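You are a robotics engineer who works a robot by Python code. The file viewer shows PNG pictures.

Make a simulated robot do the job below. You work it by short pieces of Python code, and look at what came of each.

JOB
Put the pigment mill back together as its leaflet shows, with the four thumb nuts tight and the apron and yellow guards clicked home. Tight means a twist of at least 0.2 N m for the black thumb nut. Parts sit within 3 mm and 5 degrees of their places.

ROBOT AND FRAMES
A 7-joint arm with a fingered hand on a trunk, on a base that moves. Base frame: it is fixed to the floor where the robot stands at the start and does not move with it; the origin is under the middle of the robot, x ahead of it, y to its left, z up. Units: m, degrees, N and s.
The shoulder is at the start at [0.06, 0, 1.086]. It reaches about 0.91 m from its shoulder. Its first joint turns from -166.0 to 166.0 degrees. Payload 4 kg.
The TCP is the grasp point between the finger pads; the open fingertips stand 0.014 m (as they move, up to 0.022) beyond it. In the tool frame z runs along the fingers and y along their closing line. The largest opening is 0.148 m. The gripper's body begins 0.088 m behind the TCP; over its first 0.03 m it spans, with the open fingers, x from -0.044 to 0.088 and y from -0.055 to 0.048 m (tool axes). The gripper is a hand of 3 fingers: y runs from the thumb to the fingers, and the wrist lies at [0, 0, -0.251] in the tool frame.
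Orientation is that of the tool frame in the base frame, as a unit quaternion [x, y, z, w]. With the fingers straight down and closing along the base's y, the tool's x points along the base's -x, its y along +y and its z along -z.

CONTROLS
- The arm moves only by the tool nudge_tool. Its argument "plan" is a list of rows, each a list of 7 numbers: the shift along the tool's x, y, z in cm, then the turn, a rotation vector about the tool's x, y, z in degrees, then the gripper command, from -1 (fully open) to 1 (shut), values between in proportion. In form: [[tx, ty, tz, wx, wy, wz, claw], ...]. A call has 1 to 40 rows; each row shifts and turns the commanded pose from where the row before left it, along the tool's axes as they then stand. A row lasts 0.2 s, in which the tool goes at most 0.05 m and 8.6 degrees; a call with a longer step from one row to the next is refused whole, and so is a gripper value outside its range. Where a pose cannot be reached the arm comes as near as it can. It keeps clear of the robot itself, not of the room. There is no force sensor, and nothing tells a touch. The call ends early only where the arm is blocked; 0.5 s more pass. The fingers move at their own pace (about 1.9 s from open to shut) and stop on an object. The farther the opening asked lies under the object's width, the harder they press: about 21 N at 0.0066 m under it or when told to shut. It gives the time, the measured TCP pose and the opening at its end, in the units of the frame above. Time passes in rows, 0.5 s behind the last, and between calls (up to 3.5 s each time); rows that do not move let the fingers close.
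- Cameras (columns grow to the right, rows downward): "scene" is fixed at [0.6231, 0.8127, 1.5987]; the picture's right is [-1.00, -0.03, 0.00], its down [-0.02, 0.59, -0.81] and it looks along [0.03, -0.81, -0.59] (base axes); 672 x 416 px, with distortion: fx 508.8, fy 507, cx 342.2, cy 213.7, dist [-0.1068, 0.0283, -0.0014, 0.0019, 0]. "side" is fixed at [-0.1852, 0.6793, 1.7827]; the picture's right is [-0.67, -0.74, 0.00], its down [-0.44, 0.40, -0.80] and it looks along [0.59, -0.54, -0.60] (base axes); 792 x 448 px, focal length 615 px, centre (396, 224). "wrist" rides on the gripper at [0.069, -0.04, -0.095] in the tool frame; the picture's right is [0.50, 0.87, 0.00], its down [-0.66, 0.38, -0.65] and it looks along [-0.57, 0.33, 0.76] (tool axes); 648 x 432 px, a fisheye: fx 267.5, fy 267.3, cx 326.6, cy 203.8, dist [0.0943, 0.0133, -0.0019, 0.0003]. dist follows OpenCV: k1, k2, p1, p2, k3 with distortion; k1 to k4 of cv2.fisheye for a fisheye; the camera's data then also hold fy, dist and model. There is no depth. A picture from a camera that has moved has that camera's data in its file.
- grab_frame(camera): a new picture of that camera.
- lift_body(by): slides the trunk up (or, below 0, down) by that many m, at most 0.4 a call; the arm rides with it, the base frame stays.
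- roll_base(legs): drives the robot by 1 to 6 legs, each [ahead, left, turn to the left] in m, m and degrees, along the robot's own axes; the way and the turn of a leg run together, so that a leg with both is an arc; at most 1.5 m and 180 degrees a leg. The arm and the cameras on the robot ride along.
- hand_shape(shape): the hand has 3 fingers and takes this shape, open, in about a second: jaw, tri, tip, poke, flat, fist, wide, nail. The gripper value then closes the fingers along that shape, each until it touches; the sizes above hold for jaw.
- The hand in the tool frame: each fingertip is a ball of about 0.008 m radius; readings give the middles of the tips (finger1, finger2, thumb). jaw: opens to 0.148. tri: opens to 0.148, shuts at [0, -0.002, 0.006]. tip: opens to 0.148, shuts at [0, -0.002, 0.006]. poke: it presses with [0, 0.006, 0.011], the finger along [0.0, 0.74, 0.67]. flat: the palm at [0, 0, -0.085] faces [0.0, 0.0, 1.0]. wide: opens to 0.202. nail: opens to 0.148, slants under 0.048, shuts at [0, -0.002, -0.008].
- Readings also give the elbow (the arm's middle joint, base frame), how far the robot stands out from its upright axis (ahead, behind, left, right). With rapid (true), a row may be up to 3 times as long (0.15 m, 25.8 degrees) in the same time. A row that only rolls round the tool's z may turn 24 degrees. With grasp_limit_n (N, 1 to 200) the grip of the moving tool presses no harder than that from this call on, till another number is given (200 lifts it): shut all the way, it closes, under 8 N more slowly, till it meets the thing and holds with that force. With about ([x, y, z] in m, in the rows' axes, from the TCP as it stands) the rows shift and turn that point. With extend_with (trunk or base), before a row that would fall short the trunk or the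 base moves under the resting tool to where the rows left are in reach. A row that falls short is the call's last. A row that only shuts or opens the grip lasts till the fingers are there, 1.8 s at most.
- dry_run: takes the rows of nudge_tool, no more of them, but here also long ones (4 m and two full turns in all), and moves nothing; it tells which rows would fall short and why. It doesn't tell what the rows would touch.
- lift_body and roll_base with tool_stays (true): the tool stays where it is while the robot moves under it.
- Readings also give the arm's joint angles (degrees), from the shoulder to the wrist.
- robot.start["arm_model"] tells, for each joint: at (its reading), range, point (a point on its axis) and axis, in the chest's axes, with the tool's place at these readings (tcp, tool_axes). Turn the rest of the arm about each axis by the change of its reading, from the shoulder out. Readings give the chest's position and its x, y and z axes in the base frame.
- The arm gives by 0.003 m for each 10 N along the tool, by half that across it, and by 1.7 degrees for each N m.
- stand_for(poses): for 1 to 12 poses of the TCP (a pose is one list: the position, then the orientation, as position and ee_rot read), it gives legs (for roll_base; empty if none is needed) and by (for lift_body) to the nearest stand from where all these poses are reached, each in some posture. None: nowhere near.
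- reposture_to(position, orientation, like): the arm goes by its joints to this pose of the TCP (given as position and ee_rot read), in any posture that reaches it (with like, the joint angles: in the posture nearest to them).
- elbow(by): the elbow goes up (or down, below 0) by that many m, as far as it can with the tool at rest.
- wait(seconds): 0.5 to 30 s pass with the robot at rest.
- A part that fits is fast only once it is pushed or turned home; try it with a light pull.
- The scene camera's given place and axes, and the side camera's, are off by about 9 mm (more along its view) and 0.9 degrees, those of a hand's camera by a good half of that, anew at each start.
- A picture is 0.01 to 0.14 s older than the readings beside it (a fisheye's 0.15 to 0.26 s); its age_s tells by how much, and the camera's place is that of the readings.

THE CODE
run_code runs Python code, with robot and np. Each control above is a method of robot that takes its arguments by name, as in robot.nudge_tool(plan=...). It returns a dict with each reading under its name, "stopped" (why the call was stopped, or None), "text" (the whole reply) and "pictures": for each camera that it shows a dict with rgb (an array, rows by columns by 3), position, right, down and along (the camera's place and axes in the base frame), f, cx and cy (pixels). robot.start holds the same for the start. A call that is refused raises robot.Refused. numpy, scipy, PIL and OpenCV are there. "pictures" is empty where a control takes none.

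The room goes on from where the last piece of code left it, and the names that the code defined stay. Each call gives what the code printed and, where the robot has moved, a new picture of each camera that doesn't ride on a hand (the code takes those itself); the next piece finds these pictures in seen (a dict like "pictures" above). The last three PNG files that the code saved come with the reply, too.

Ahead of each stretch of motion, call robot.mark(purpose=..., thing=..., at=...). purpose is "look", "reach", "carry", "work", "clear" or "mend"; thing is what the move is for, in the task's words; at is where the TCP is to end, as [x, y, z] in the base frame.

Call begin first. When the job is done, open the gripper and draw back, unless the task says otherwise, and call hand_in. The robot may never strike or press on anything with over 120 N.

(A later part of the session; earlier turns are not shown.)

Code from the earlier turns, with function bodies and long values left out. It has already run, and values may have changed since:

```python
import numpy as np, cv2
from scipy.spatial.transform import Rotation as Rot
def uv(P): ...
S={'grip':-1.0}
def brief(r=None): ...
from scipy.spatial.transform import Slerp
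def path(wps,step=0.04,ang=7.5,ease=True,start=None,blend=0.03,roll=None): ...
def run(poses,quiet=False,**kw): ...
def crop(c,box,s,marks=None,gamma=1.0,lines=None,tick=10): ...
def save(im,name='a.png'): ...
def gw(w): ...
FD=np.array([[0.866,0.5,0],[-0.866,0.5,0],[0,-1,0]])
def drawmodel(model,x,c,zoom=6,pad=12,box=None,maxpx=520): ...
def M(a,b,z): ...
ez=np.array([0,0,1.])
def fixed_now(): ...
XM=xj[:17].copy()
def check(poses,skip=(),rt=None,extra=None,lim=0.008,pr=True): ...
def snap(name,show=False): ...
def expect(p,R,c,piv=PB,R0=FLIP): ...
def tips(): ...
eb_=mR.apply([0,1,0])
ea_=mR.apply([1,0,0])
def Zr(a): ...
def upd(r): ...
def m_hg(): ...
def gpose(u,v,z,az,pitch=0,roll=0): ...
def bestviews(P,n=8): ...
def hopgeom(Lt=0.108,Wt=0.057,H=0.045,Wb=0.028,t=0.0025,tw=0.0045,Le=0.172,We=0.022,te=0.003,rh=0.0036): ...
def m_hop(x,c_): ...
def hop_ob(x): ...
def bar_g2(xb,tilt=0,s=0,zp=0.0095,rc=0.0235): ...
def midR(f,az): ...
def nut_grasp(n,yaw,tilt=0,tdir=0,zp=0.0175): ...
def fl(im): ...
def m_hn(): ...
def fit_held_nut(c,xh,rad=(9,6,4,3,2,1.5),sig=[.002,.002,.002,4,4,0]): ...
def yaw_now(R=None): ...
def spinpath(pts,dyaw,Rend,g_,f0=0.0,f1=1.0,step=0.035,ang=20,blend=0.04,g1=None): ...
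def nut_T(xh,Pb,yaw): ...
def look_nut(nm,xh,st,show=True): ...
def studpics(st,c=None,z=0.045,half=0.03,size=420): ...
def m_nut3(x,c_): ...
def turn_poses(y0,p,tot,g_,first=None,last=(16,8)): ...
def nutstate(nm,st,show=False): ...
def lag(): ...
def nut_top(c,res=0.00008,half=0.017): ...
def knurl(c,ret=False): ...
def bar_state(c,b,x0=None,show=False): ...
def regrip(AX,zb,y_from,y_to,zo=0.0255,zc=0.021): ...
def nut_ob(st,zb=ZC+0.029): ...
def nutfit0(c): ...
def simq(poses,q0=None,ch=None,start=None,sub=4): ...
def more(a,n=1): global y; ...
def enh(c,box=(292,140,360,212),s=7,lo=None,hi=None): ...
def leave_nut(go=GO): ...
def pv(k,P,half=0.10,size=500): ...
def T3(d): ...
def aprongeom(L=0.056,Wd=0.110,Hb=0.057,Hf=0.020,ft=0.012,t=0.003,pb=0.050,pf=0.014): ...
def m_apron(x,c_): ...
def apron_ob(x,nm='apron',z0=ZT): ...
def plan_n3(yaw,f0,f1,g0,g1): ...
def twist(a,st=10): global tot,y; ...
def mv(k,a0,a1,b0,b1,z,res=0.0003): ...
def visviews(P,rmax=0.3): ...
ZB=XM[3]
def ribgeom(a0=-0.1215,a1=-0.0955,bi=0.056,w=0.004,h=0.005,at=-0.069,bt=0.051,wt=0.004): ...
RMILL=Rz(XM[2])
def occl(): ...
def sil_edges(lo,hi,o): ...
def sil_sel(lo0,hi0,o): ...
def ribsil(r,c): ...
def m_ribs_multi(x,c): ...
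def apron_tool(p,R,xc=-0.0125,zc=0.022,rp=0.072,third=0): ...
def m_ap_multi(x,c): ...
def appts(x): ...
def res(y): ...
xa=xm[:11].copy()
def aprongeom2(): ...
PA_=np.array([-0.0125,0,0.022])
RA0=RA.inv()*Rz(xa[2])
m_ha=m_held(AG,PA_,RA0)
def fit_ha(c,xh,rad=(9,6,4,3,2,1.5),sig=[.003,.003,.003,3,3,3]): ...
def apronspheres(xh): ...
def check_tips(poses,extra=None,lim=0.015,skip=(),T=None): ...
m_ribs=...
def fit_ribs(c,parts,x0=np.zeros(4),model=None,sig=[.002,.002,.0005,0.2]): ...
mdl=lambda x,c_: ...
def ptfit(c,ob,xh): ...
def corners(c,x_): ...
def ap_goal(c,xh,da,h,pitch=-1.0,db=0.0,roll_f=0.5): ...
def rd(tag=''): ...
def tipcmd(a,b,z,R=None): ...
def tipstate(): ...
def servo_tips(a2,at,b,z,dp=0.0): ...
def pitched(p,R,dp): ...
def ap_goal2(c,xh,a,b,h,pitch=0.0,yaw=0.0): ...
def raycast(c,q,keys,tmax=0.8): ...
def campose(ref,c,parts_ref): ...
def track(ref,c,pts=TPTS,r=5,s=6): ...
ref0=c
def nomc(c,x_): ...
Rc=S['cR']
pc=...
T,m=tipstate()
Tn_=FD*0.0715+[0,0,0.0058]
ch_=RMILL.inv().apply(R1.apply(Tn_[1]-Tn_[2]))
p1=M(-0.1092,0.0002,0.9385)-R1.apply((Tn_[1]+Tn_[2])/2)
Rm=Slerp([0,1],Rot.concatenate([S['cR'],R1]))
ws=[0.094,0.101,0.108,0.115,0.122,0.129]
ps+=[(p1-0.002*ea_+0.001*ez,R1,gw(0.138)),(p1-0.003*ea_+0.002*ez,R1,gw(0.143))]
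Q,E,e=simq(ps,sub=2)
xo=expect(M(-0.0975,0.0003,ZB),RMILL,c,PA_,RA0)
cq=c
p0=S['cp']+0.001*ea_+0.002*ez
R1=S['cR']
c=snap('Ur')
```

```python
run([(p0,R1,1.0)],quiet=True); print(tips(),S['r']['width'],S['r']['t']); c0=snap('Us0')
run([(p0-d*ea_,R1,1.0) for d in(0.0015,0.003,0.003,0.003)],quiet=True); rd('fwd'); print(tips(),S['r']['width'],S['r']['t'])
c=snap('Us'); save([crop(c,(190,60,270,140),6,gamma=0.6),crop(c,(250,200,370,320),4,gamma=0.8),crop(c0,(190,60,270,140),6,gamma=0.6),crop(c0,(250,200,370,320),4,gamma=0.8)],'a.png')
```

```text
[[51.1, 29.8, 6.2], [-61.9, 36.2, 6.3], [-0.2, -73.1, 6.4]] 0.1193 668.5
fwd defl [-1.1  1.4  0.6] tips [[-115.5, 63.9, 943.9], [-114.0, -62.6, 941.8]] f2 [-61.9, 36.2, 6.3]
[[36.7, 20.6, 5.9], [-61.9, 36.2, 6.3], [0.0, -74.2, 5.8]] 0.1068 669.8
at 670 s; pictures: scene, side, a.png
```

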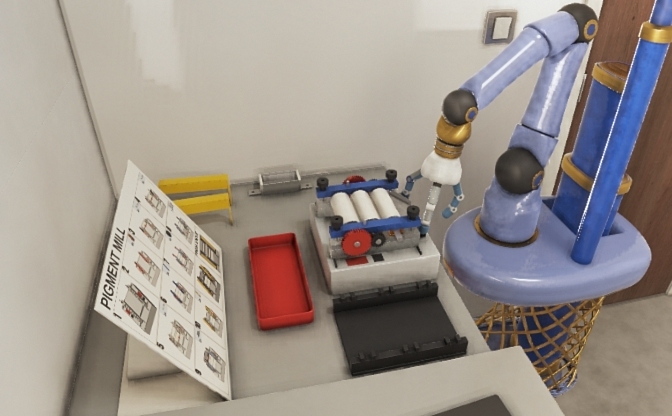

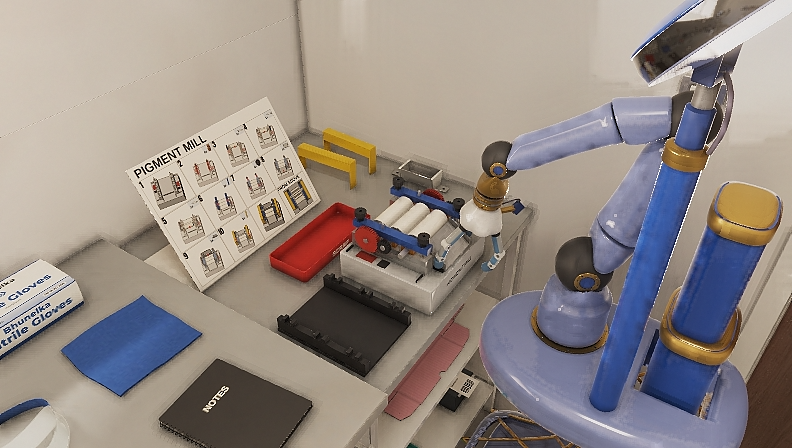

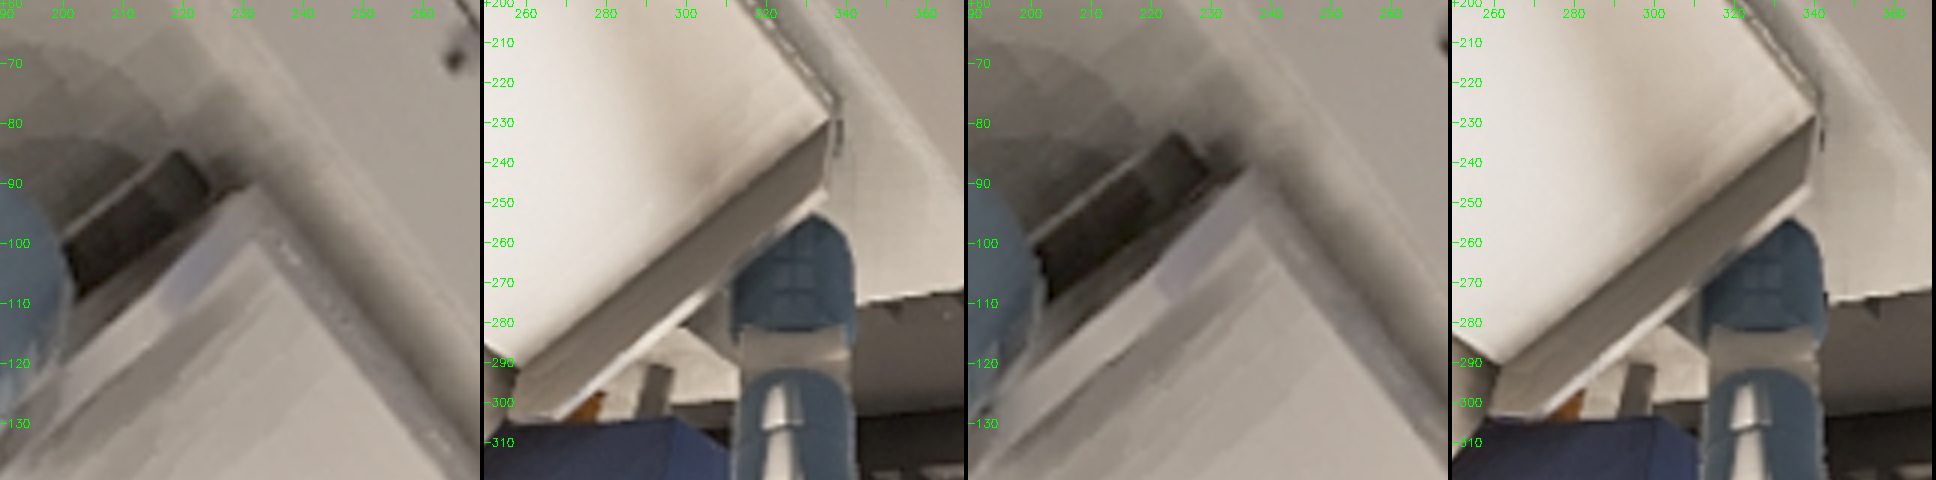

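```python
run([(p0,R1,1.0)],quiet=True); upd(robot.wait(seconds=2.0)); rd('closed'); print(tips(),S['r']['width'],S['r']['t']); c0=snap('Ut0')
save([crop(c0,(190,60,270,140),6,gamma=0.6),crop(c0,(250,200,370,320),4,gamma=0.8),c0['rgb']],'a.png')
```

```text
closed defl [-0.   0.2 -0.1] tips [[-111.3, 62.7, 943.2], [-112.2, -59.4, 941.4]] f2 [-61.9, 36.2, 6.3]
[[4.4, 3.4, 5.1], [-61.9, 36.2, 6.3], [-0.3, -69.2, 5.2]] 0.0836 672.5
at 672 s; pictures: scene, side, a.png
```

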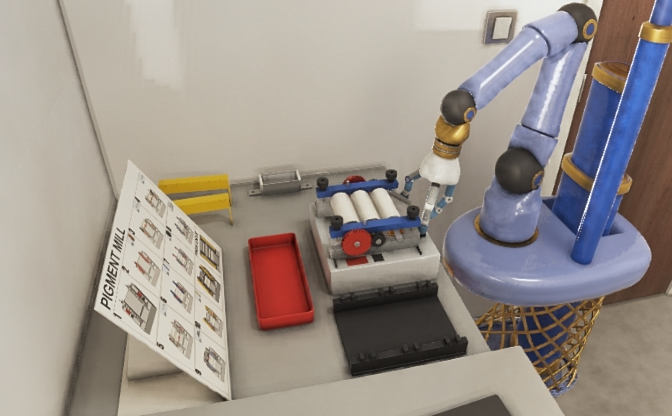

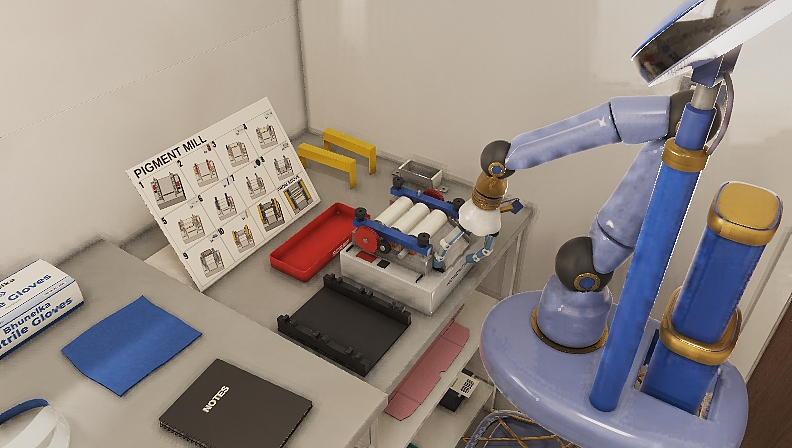

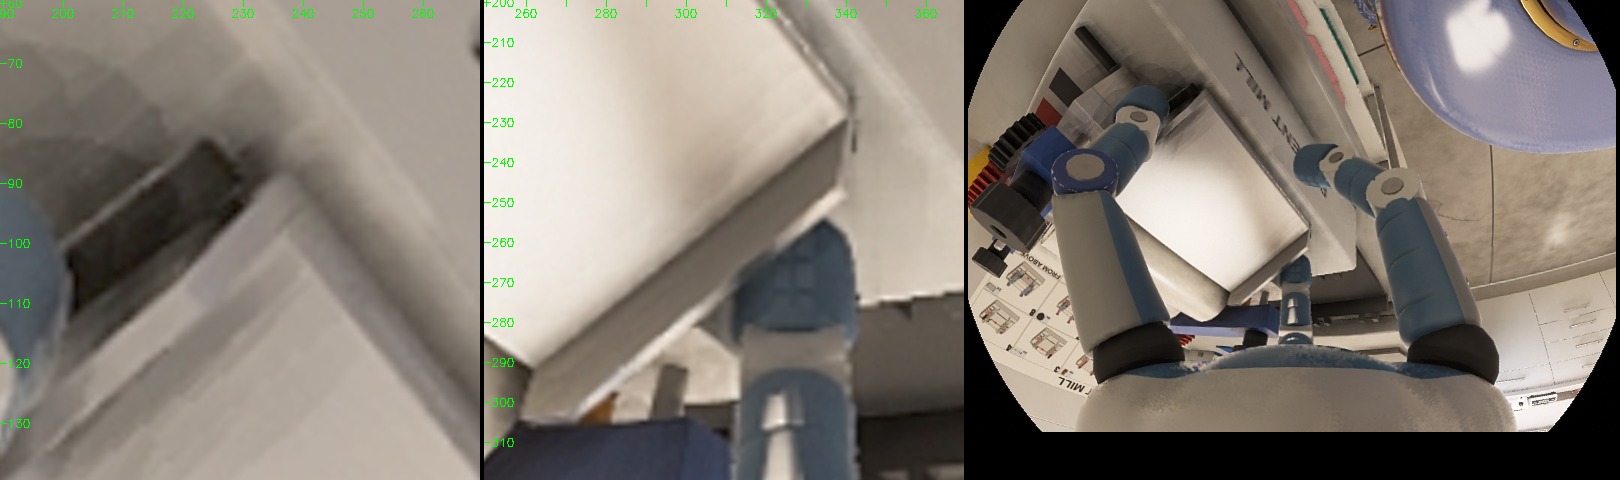

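```python
run([(p0+d*ez,R1,1.0) for d in(0.002,0.004,0.006,0.006,0.006)],quiet=True); rd('up'); print(tips(),S['r']['width'],S['r']['t'])
c=snap('Ut'); save([crop(c,(190,60,270,140),6,gamma=0.6),crop(c,(250,200,370,320),4,gamma=0.8),crop(c0,(190,60,270,140),6,gamma=0.6),crop(c0,(250,200,370,320),4,gamma=0.8)],'a.png')
```

```text
up defl [0.3 0.5 0.7] tips [[-112.6, 63.8, 949.2], [-113.7, -56.8, 947.8]] f2 [-60.8, 38.0, 6.5]
[[4.0, 2.4, 4.3], [-60.8, 38.0, 6.5], [-0.2, -66.3, 5.3]] 0.082 673.6
at 674 s; pictures: scene, side, a.png
```

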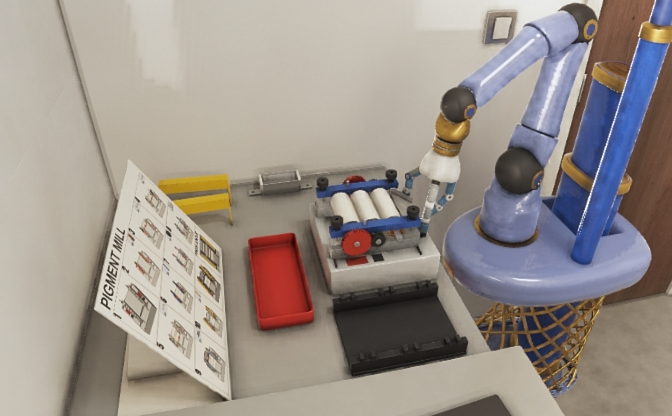

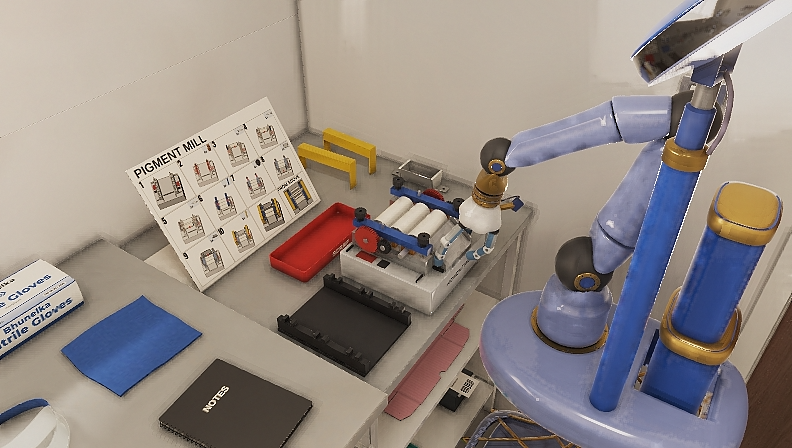

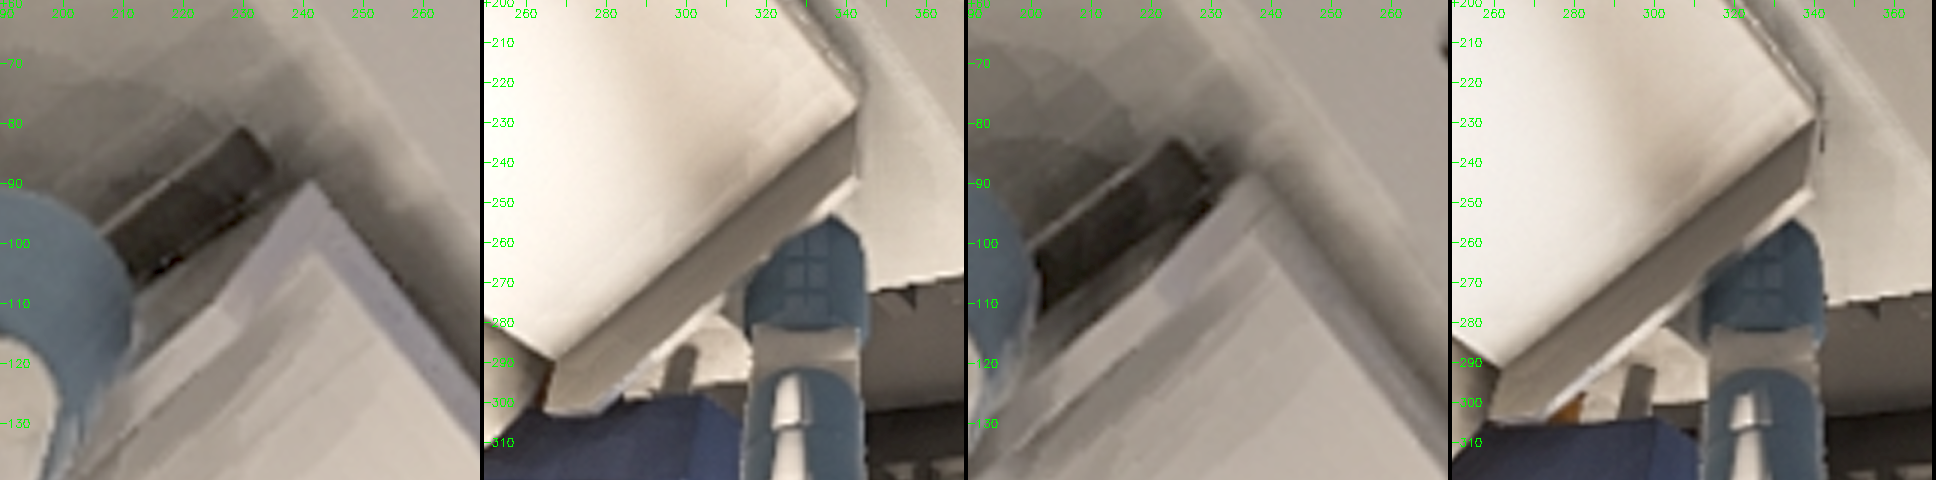

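```python
save([crop(c,(190,60,270,140),9,gamma=0.6),crop(c,(250,200,370,320),6,gamma=0.8)],'a.png'); save([crop(c0,(190,60,270,140),9,gamma=0.6),crop(c0,(250,200,370,320),6,gamma=0.8)],'b.png')
ob={'nbf':(241,89.3),'ntf_o':(224.5,110),'npf':(241.3,101.5),'fpf':(342.5,225),'ftf_o':(343,245.5),'fk_o':(278,303),'ftb_o':(264.5,302.3),'fpb':(267.3,289)}
x1=ptfit(c,ob,xo); nomc(c,x1)
ob={'nbf':(237,88),'ntf_o':(220.3,107),'npf':(237.5,99),'fpf':(339.5,228.5),'ftf_o':(339.3,248),'fk_o':(272.5,304),'ftb_o':(259,303.5),'fpb':(261.5,291)}
x2=ptfit(c0,ob,xo); nomc(c0,x2)
```

```text
[ 1.2 -0.3  0.6  0.5 -1.9 -0.5  0.1  1.4 -0.1 -1.  -0.6 -1.   1.5  0.6 -0.8  0.3]
nominal [-98.7   0.9   4.2] [-0.52 -0.71 -2.11]
[ 2.2 -0.4 -0.1  0.4 -1.9  0.  -0.   0.3 -0.1 -1.  -1.  -0.3  1.2  1.  -0.2 -0.2]
nominal [-96.9   0.3  -0.8] [-0.05 -0.37  0.29]
at 674 s; pictures: a.png, b.png
```

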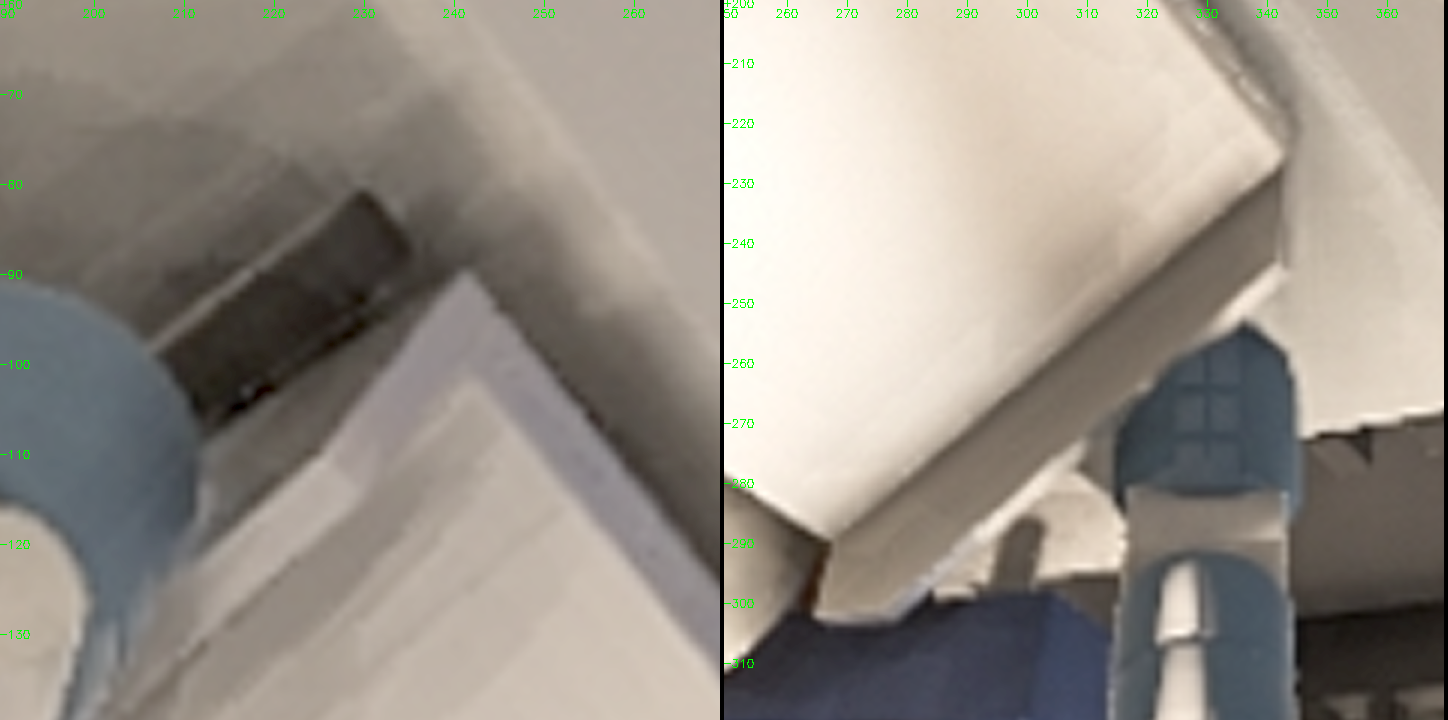

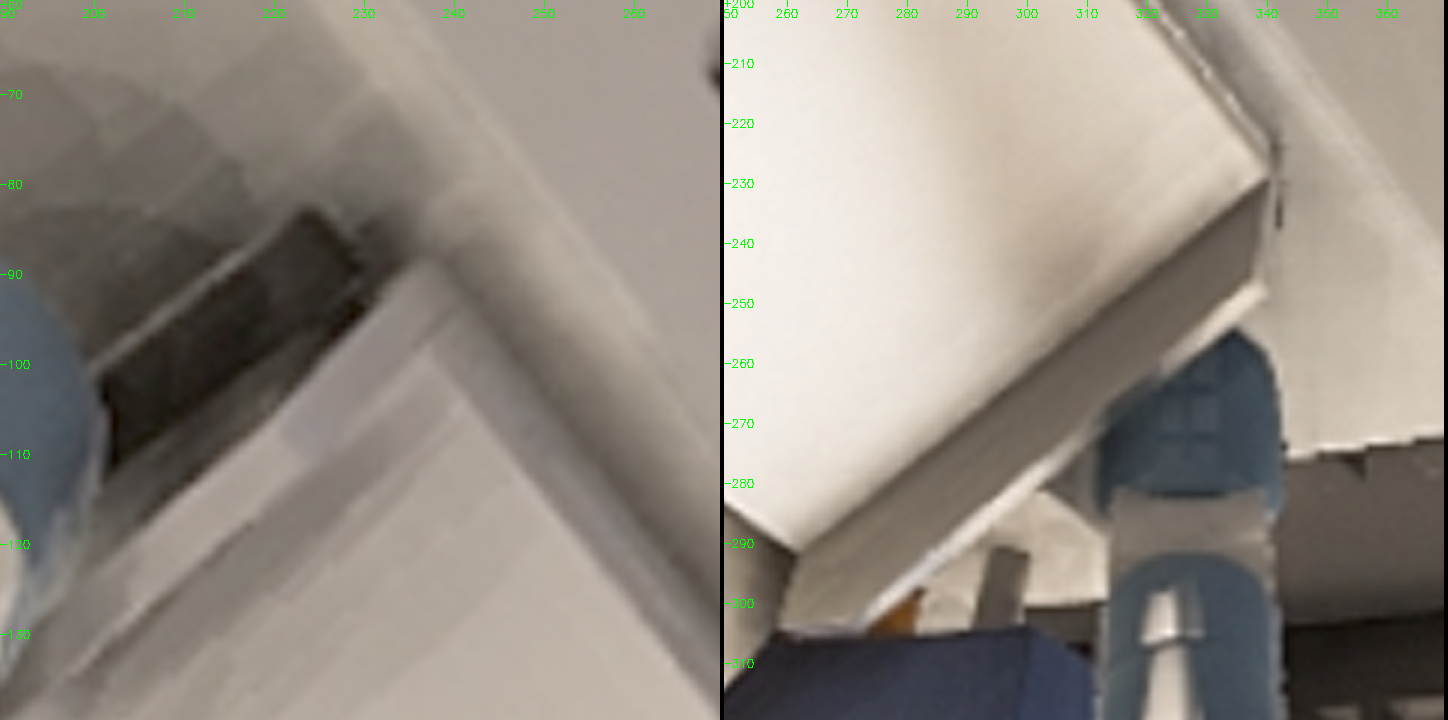

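```python
robot.mark(purpose='work',thing='apron',at=[float(x) for x in p0])
run([(p0+d*ez+a_*ea_-0.0004*eb_,R1,1.0) for d,a_ in((0.004,0.0003),(0.001,0.0008),(-0.002,0.0015),(-0.003,0.002))],quiet=True); rd('down')
c0=snap('Uu0')
robot.mark(purpose='clear',thing='apron',at=[float(x) for x in p0+0.05*ez])
run([(p0-0.002*ez+0.001*ea_,R1,gw(0.140))]*1+[(p0-0.002*ez+0.001*ea_,R1,gw(0.140))]*0,quiet=True,grasp_limit_n=200); rd('open'); print(tips(),S['r']['width'],S['r']['t'])
c=snap('Uu'); save([crop(c,(190,60,270,140),6,gamma=0.6),crop(c,(250,200,370,320),4,gamma=0.8),crop(c0,(190,60,270,140),6,gamma=0.6),crop(c0,(250,200,370,320),4,gamma=0.8)],'a.png')
```

```text
down defl [0.5 0.2 3.1] tips [[-110.3, 63.1, 943.1], [-111.8, -58.1, 941.5]] f2 [-60.8, 38.0, 6.5]
open defl [0.6 0.5 1.7] tips [[-110.7, 63.5, 943.2], [-109.9, -61.3, 941.8]] f2 [-61.2, 37.4, 6.2]
[[4.1, 2.8, 4.0], [-61.2, 37.4, 6.2], [-0.2, -71.5, 4.4]] 0.083 675.3
at 676 s; pictures: scene, side, a.png
```

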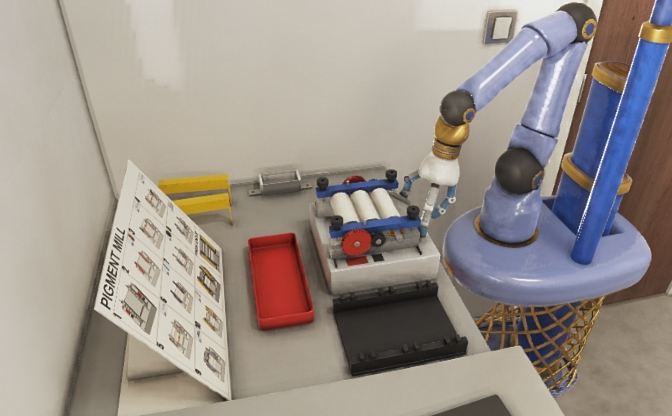

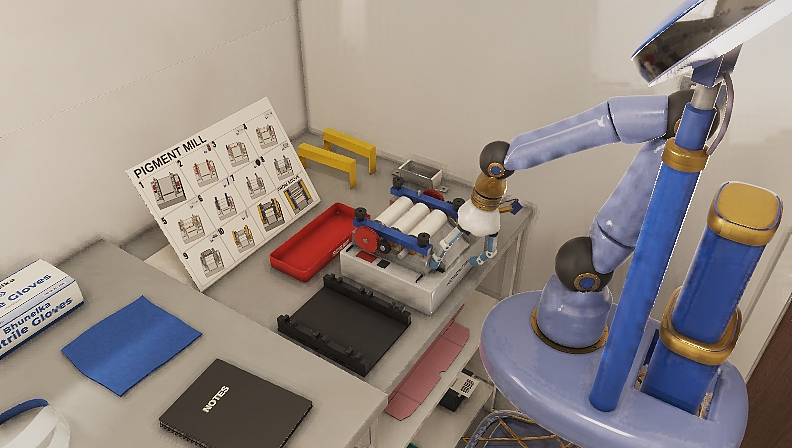

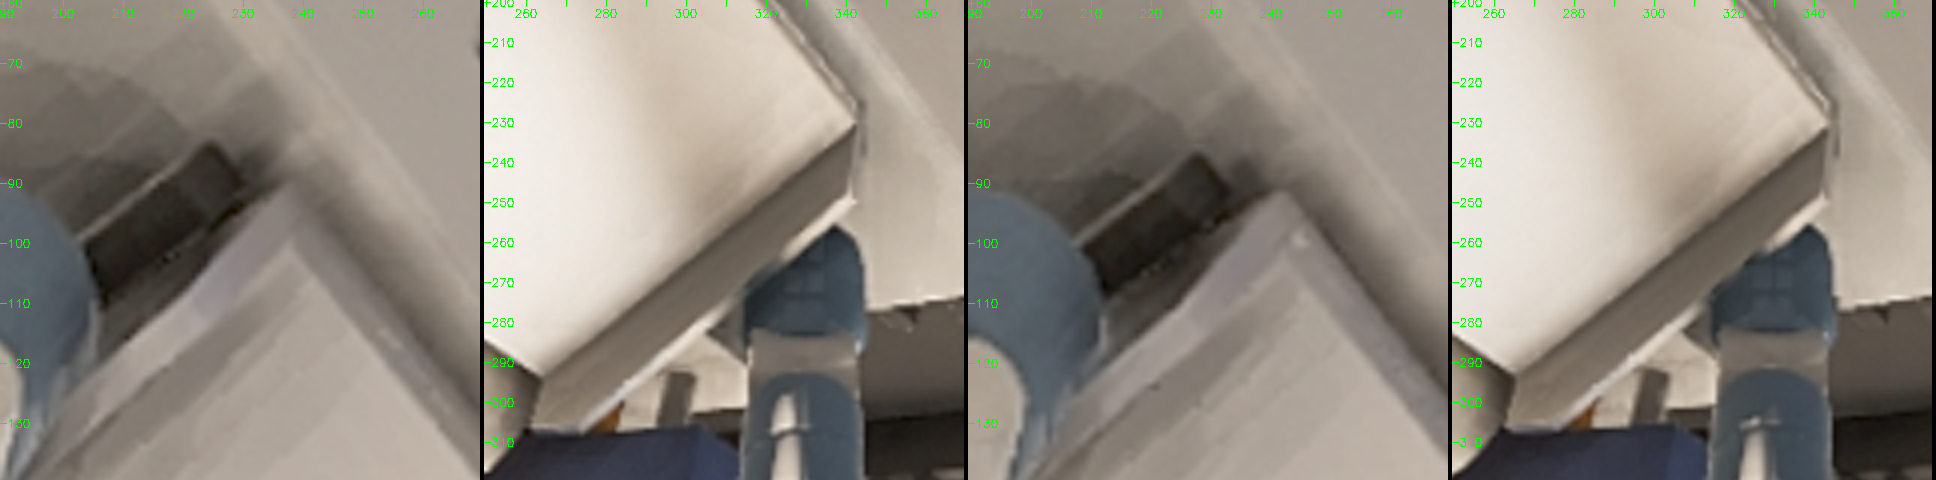

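```python
p1=p0-0.002*ea_
run([(p1,R1,gw(0.140))]*2,quiet=True); rd('open'); print(tips(),S['r']['width'],S['r']['t']); c=snap('Uv')
OBap=np.r_[uv(M(-0.097,0,0))[:2],XM[2],xa[3:]]; apron_ob(OBap,'apronS',ZB)
# press pose: shut fingertips on the plate
for pit in(10,18,25):
    Rp=RMILL*Rot.from_euler('y',10-pit,degrees=True)*RMILL.inv()*R1
    Tc=np.array([[0.007,0.004,0.006],[-0.007,0.004,0.006],[0,-0.008,0.006]]); n=RMILL.apply([-np.sin(np.radians(35.2)),0,np.cos(np.radians(35.2))]); Pp=M(-0.097+0.002,0,ZB+0.0085+0.030*0.7054)
    off=Rp.apply(Tc); dd=off@n; pp=Pp+0.008*n-(off[1]+off[2])/2; print(pit,np.round(dd*1000,1),np.round(uv(pp),4),np.degrees(np.arcsin(Rp.apply(ez)@ea_)))
    check([(pp,Rp,1.0)],lim=0.012); print(np.round(simq([(pp+0.03*ez,Rp,1),(pp-0.018*ez,Rp,1)],sub=3)[0][-1]))
save([crop(c,(190,60,270,140),6,gamma=0.6),crop(c,(250,200,370,320),4,gamma=0.8),c['rgb']],'a.png')
```

```text
open defl [-0.1 -0.  -0.4] tips [[-108.2, 71.6, 944.9], [-111.0, -67.5, 939.9]] f2 [-71.2, 41.5, 5.6]
[[66.5, 38.7, 5.8], [-71.2, 41.5, 5.6], [0.8, -77.6, 6.6]] 0.143 676.9
10 [-2.  -7.  -7.3] [ 0.4553 -0.2375  0.9619] 10.18002807388173
clearance mm {'apronSP1': (7.5, 0), 'apronSP2': (2.3, 0), 'apronSP3': (-3.0, 0), 'apronSP4': (2.3, 0), 'apronSP5': (9.2, 0)}
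[ -24.  -17.  -16.  138.   -6.   47. -107.]
18 [-3.4 -6.8 -7.1] [ 0.4546 -0.2375  0.9612] 18.177751517862045
clearance mm {'apronSP1': (5.9, 0), 'apronSP2': (0.7, 0), 'apronSP3': (-3.0, 0), 'apronSP4': (2.9, 0), 'apronSP5': (11.0, 0)}
[ -22.  -22.  -13.  145.  -11.   39. -102.]
25 [-4.5 -6.5 -6.8] [ 0.4541 -0.2375  0.9604] 25.17558341972444
clearance mm {'apronSP0': (11.6, 0), 'apronSP1': (4.5, 0), 'apronSP2': (-0.8, 0), 'apronSP3': (-3.0, 0), 'apronSP4': (3.3, 0)}
[ -16.  -25.   -7.  147.  -10.   35. -103.]
at 677 s; pictures: scene, side, a.png
```

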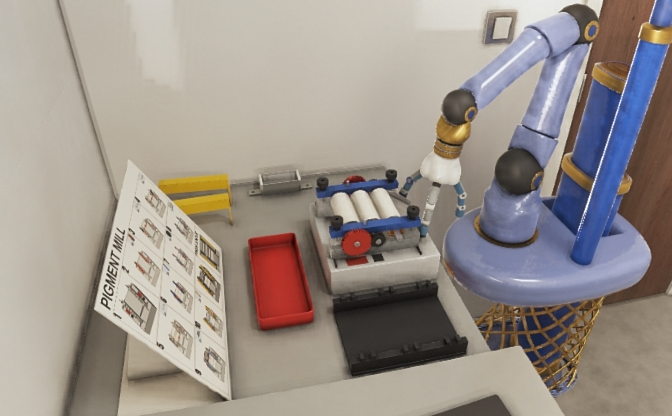

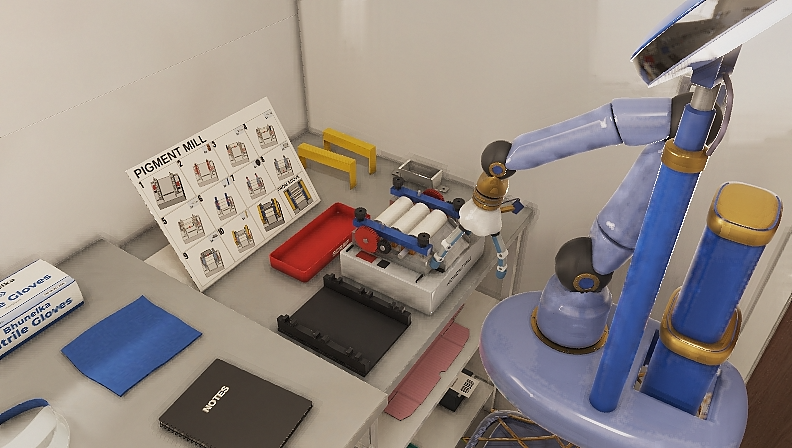

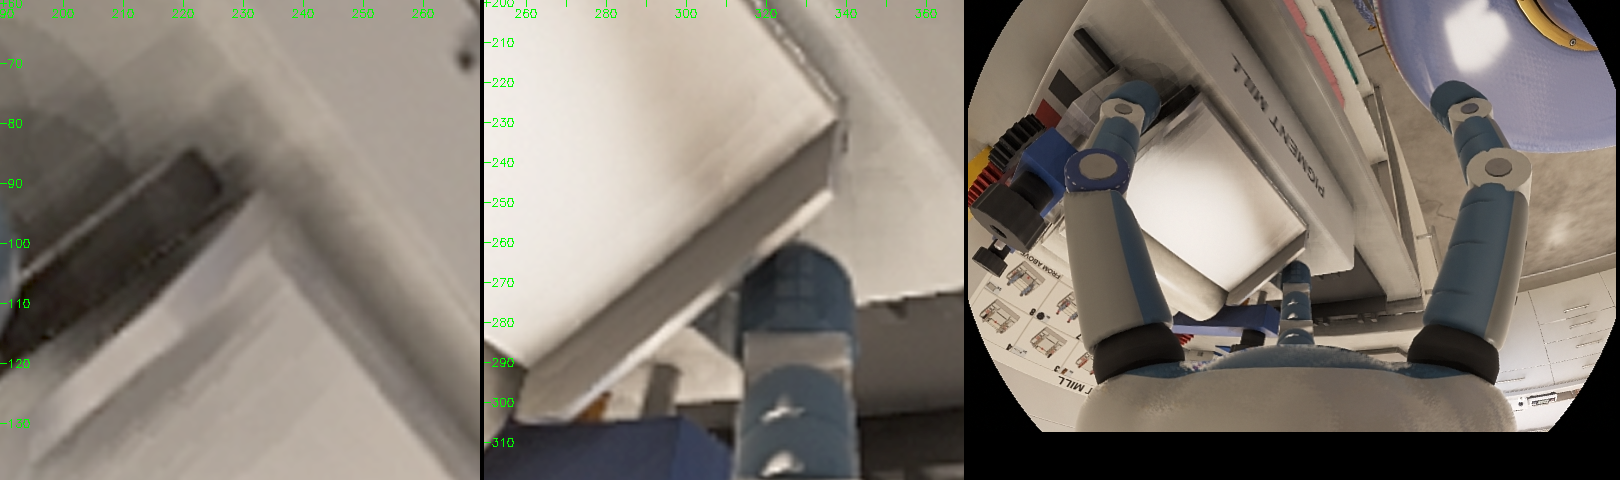

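```python
Rp=RMILL*Rot.from_euler('y',10-15,degrees=True)*RMILL.inv()*R1
off=Rp.apply(Tc); Pp=M(-0.097+0.003,0,ZB+0.0085+0.031*0.7054); pp=Pp+0.008*n-(off[1]+off[2])/2; zt_=Rp.apply(ez)
robot.mark(purpose='reach',thing='apron',at=[float(x) for x in pp])
g0=S['grip']; pu=p1+0.046*ez
ps=path([(pu,R1,g0)],step=0.025,ease=False)
N=7; Rm=Slerp([0,1],Rot.concatenate([R1,Rp])); top=pp-0.022*zt_
for i in range(N):
    f=(i+1)/N; ps.append((pu+(top-pu)*f+0.004*np.sin(np.pi*f)*ez,Rm(f),g0+(1-g0)*min(1,f*1.0)))
check(ps,lim=0.01)
ps=[(p_,R_,g_ if i<2 else 1.0) for i,(p_,R_,g_) in enumerate(ps)]
run(ps+[(pp-d*zt_,Rp,1.0) for d in(0.016,0.010,0.005,0.002)],quiet=True); rd('near'); print(tips(),S['r']['width'])
c=snap('Uw'); save(c['rgb'],'a.png')
```

```text
clearance mm {'cheekL': (8.9, 0), 'cheekR': (7.4, 0), 'barLs': (6.6, 1), 'barRs': (6.6, 1), 'NFR': (8.8, 2), 'NFL': (8.4, 4), 'apronSF1-1': (9.1, 0), 'apronSF2-1': (5.8, 0), 'apronSF21': (7.4, 0), 'apronSF3-1': (9.8, 0)}
near defl [-2.  -2.5 13.2] tips [[-85.7, 30.2, 975.7], [-79.6, -49.9, 982.8]] f2 [-33.2, 19.3, 6.6]
[[36.3, 21.1, 5.5], [-33.2, 19.3, 6.6], [-0.7, -54.4, 4.3]] 0.0758
at 680 s; pictures: scene, side, a.png
```

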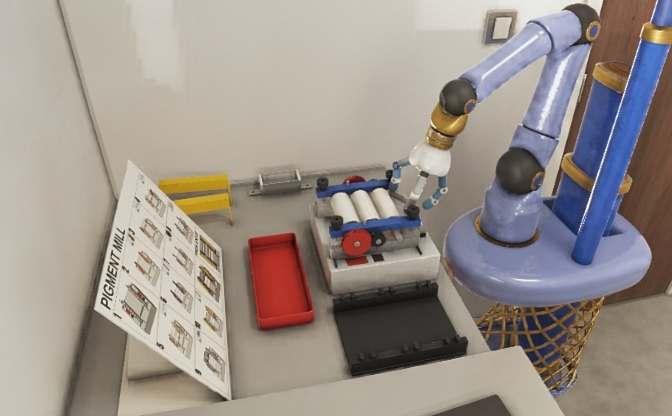

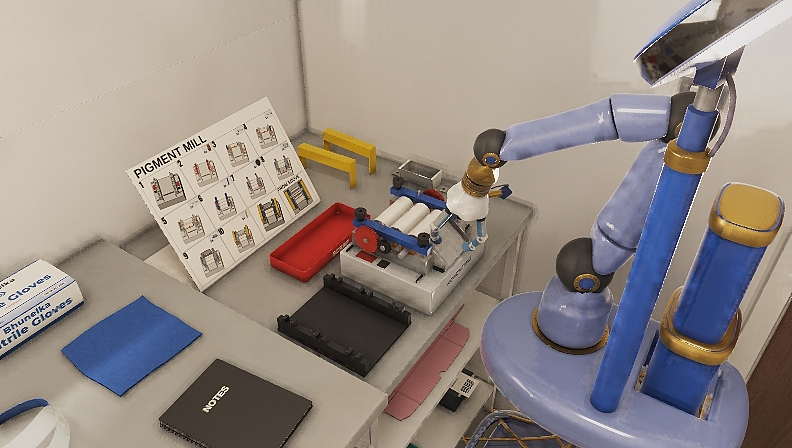

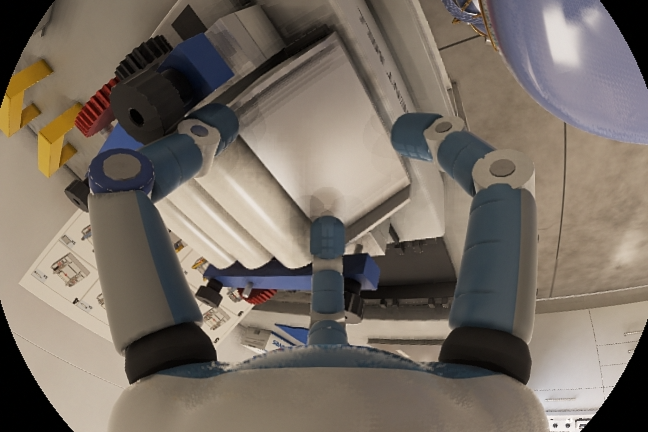

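```python
robot.mark(purpose='mend',thing='apron',at=[float(x) for x in pp-0.024*zt_])
run([(pp-d*zt_,Rp,1.0) for d in(0.012,0.022,0.026,0.026)],quiet=True,grasp_limit_n=200); rd('up'); print(tips(),S['r']['width'],S['r']['t']); print(S['r']['text'][:300])
c=snap('Ux'); xo=expect(M(-0.097,0.0003,ZB),RMILL,c,PA_,RA0)
save([drawmodel(lambda x,c_:m_ha(xo,c_)+m_ribs(np.zeros(4),c_),None,c,4,20,maxpx=800),c['rgb']],'a.png')
```

```text
up defl [0.4 2.2 0.3] tips [[-102.0, 11.9, 983.3], [-83.6, -44.3, 988.3]] f2 [-11.3, 5.5, 6.6]
[[13.5, 8.6, 5.9], [-11.3, 5.5, 6.6], [0.0, -52.8, 5.4]] 0.0519 681.9
t: 681.9
position: [0.4963, -0.1063, 0.9876]
ee_rot: [-0.378, 0.916, -0.007, 0.131]
width: 0.0519
shape: jaw
fingertips: [[0.0135, 0.0086, 0.0059], [-0.0113, 0.0055, 0.0066], [0.0, -0.0528, 0.0054]]
joint angles: [-23.2, -24.7, -12.4, 136.8, -8.9, 52.7, -103.4]
elbow: [0.1624, -0.2822, 1.3193]
joint
at 682 s; pictures: scene, side, a.png
```

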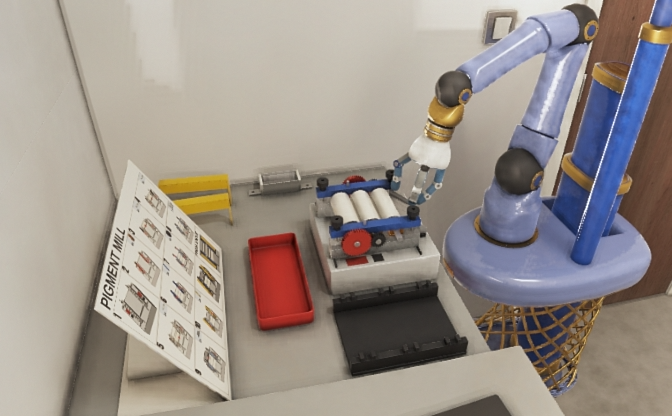

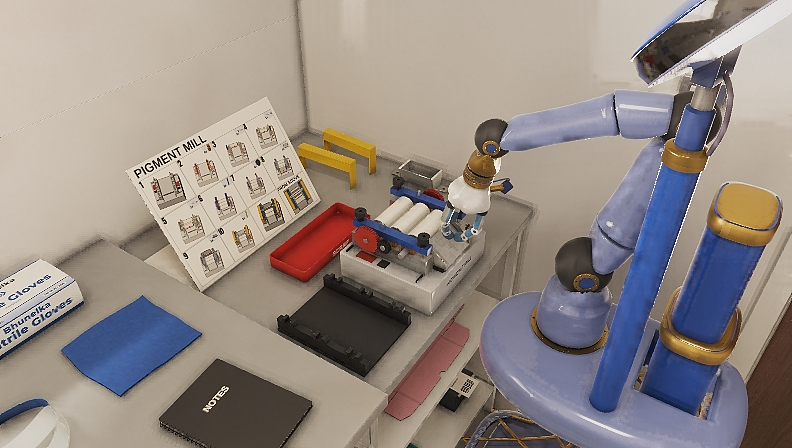

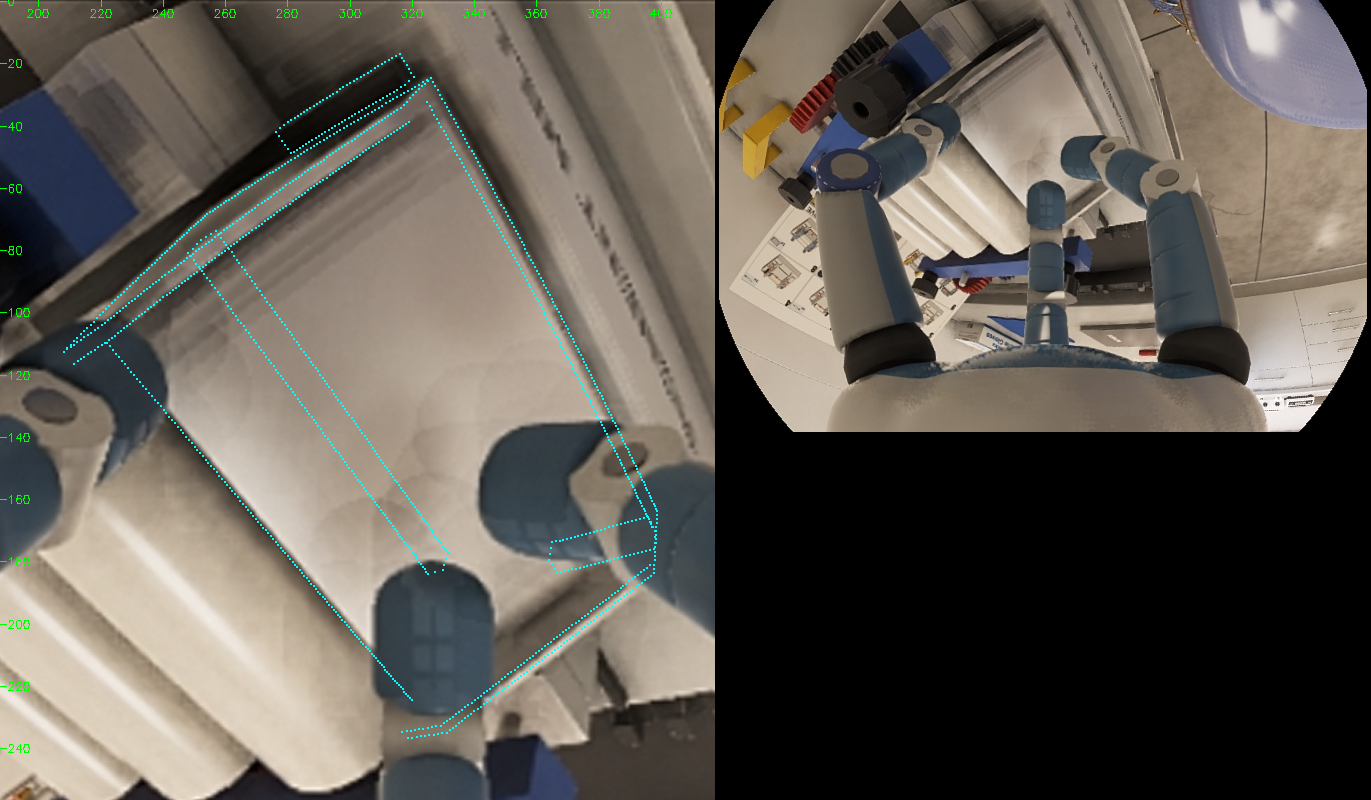

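```python
pt_=pp-0.026*zt_
run([(pt_,Rp,1.0)],quiet=True); print(tips(),S['r']['width'],S['r']['t'])
if -S['r']['fingertips'][2][1]>0.02:
    run([(pt_,Rp,gw(0.055))],quiet=True); print(tips(),S['r']['width'],S['r']['t'])
    run([(pt_,Rp,1.0)],quiet=True); print(tips(),S['r']['width'],S['r']['t'])
```

```text
[[7.7, 2.7, 6.8], [-5.8, 2.1, 6.8], [0.0, -13.8, 6.3]] 0.0022 685.0
at 685 s; pictures: scene, side
```

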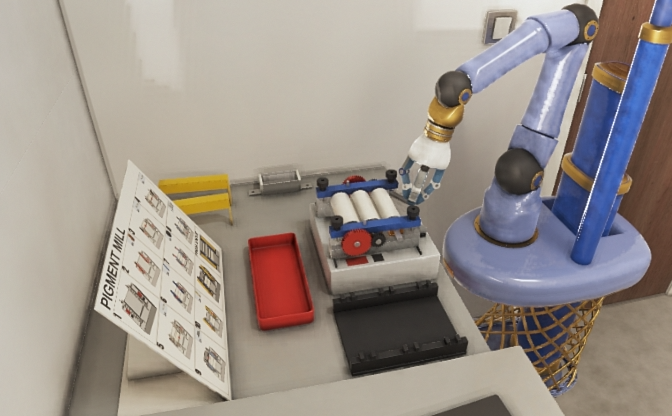

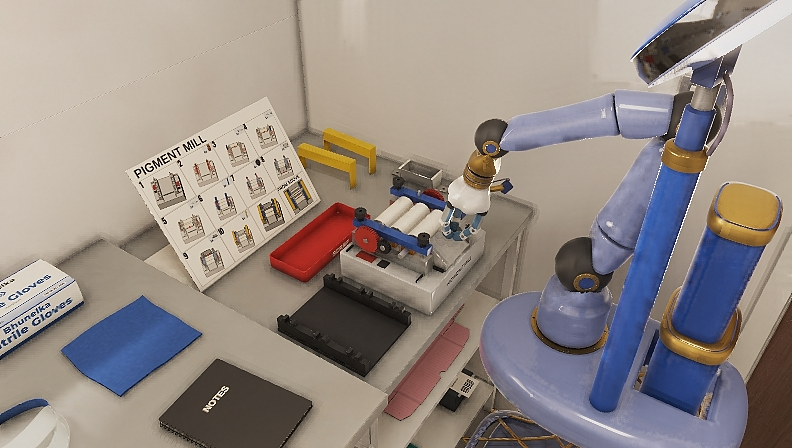

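```python
robot.mark(purpose='work',thing='apron',at=[float(x) for x in pp])
run([(pp-d*zt_,Rp,1.0) for d in(0.018,0.009,0.002,-0.003)],quiet=True); rd('3'); c0=snap('Uy0')
for d in(0.009,0.015,0.019):
    run([(pp+d*zt_,Rp,1.0)],quiet=True); rd(d); print(tips())
    if (S['cp']-S['p'])@zt_>0.0145: break
c=snap('Uy'); save([crop(c0,(250,10,400,110),5,gamma=0.7),crop(c,(250,10,400,110),5,gamma=0.7)],'a.png')
```

```text
3 defl [-0.2  0.7  3.2] tips [[-98.9, 5.3, 956.7], [-99.8, -5.2, 958.0]] f2 [-4.8, 2.5, 6.9]
0.009 defl [-1.8  0.5  8.6] tips [[-98.8, 5.3, 956.3], [-99.8, -5.2, 957.6]] f2 [-4.8, 2.5, 6.9]
[[5.2, 2.5, 5.6], [-4.8, 2.5, 6.9], [0.9, -6.3, 5.2]]
0.015 defl [-3.5  0.8 13.5] tips [[-100.0, 5.5, 958.4], [-100.0, -4.8, 956.7]] f2 [-4.7, 2.5, 3.8]
[[5.2, 2.5, 5.6], [-4.7, 2.5, 3.8], [0.9, -6.3, 5.2]]
0.019 defl [-4.7  1.  17.2] tips [[-100.1, 5.8, 958.2], [-100.1, -4.6, 956.5]] f2 [-4.7, 2.5, 3.8]
[[5.2, 2.5, 5.6], [-4.7, 2.5, 3.8], [0.9, -6.3, 5.2]]
at 688 s; pictures: scene, side, a.png
```

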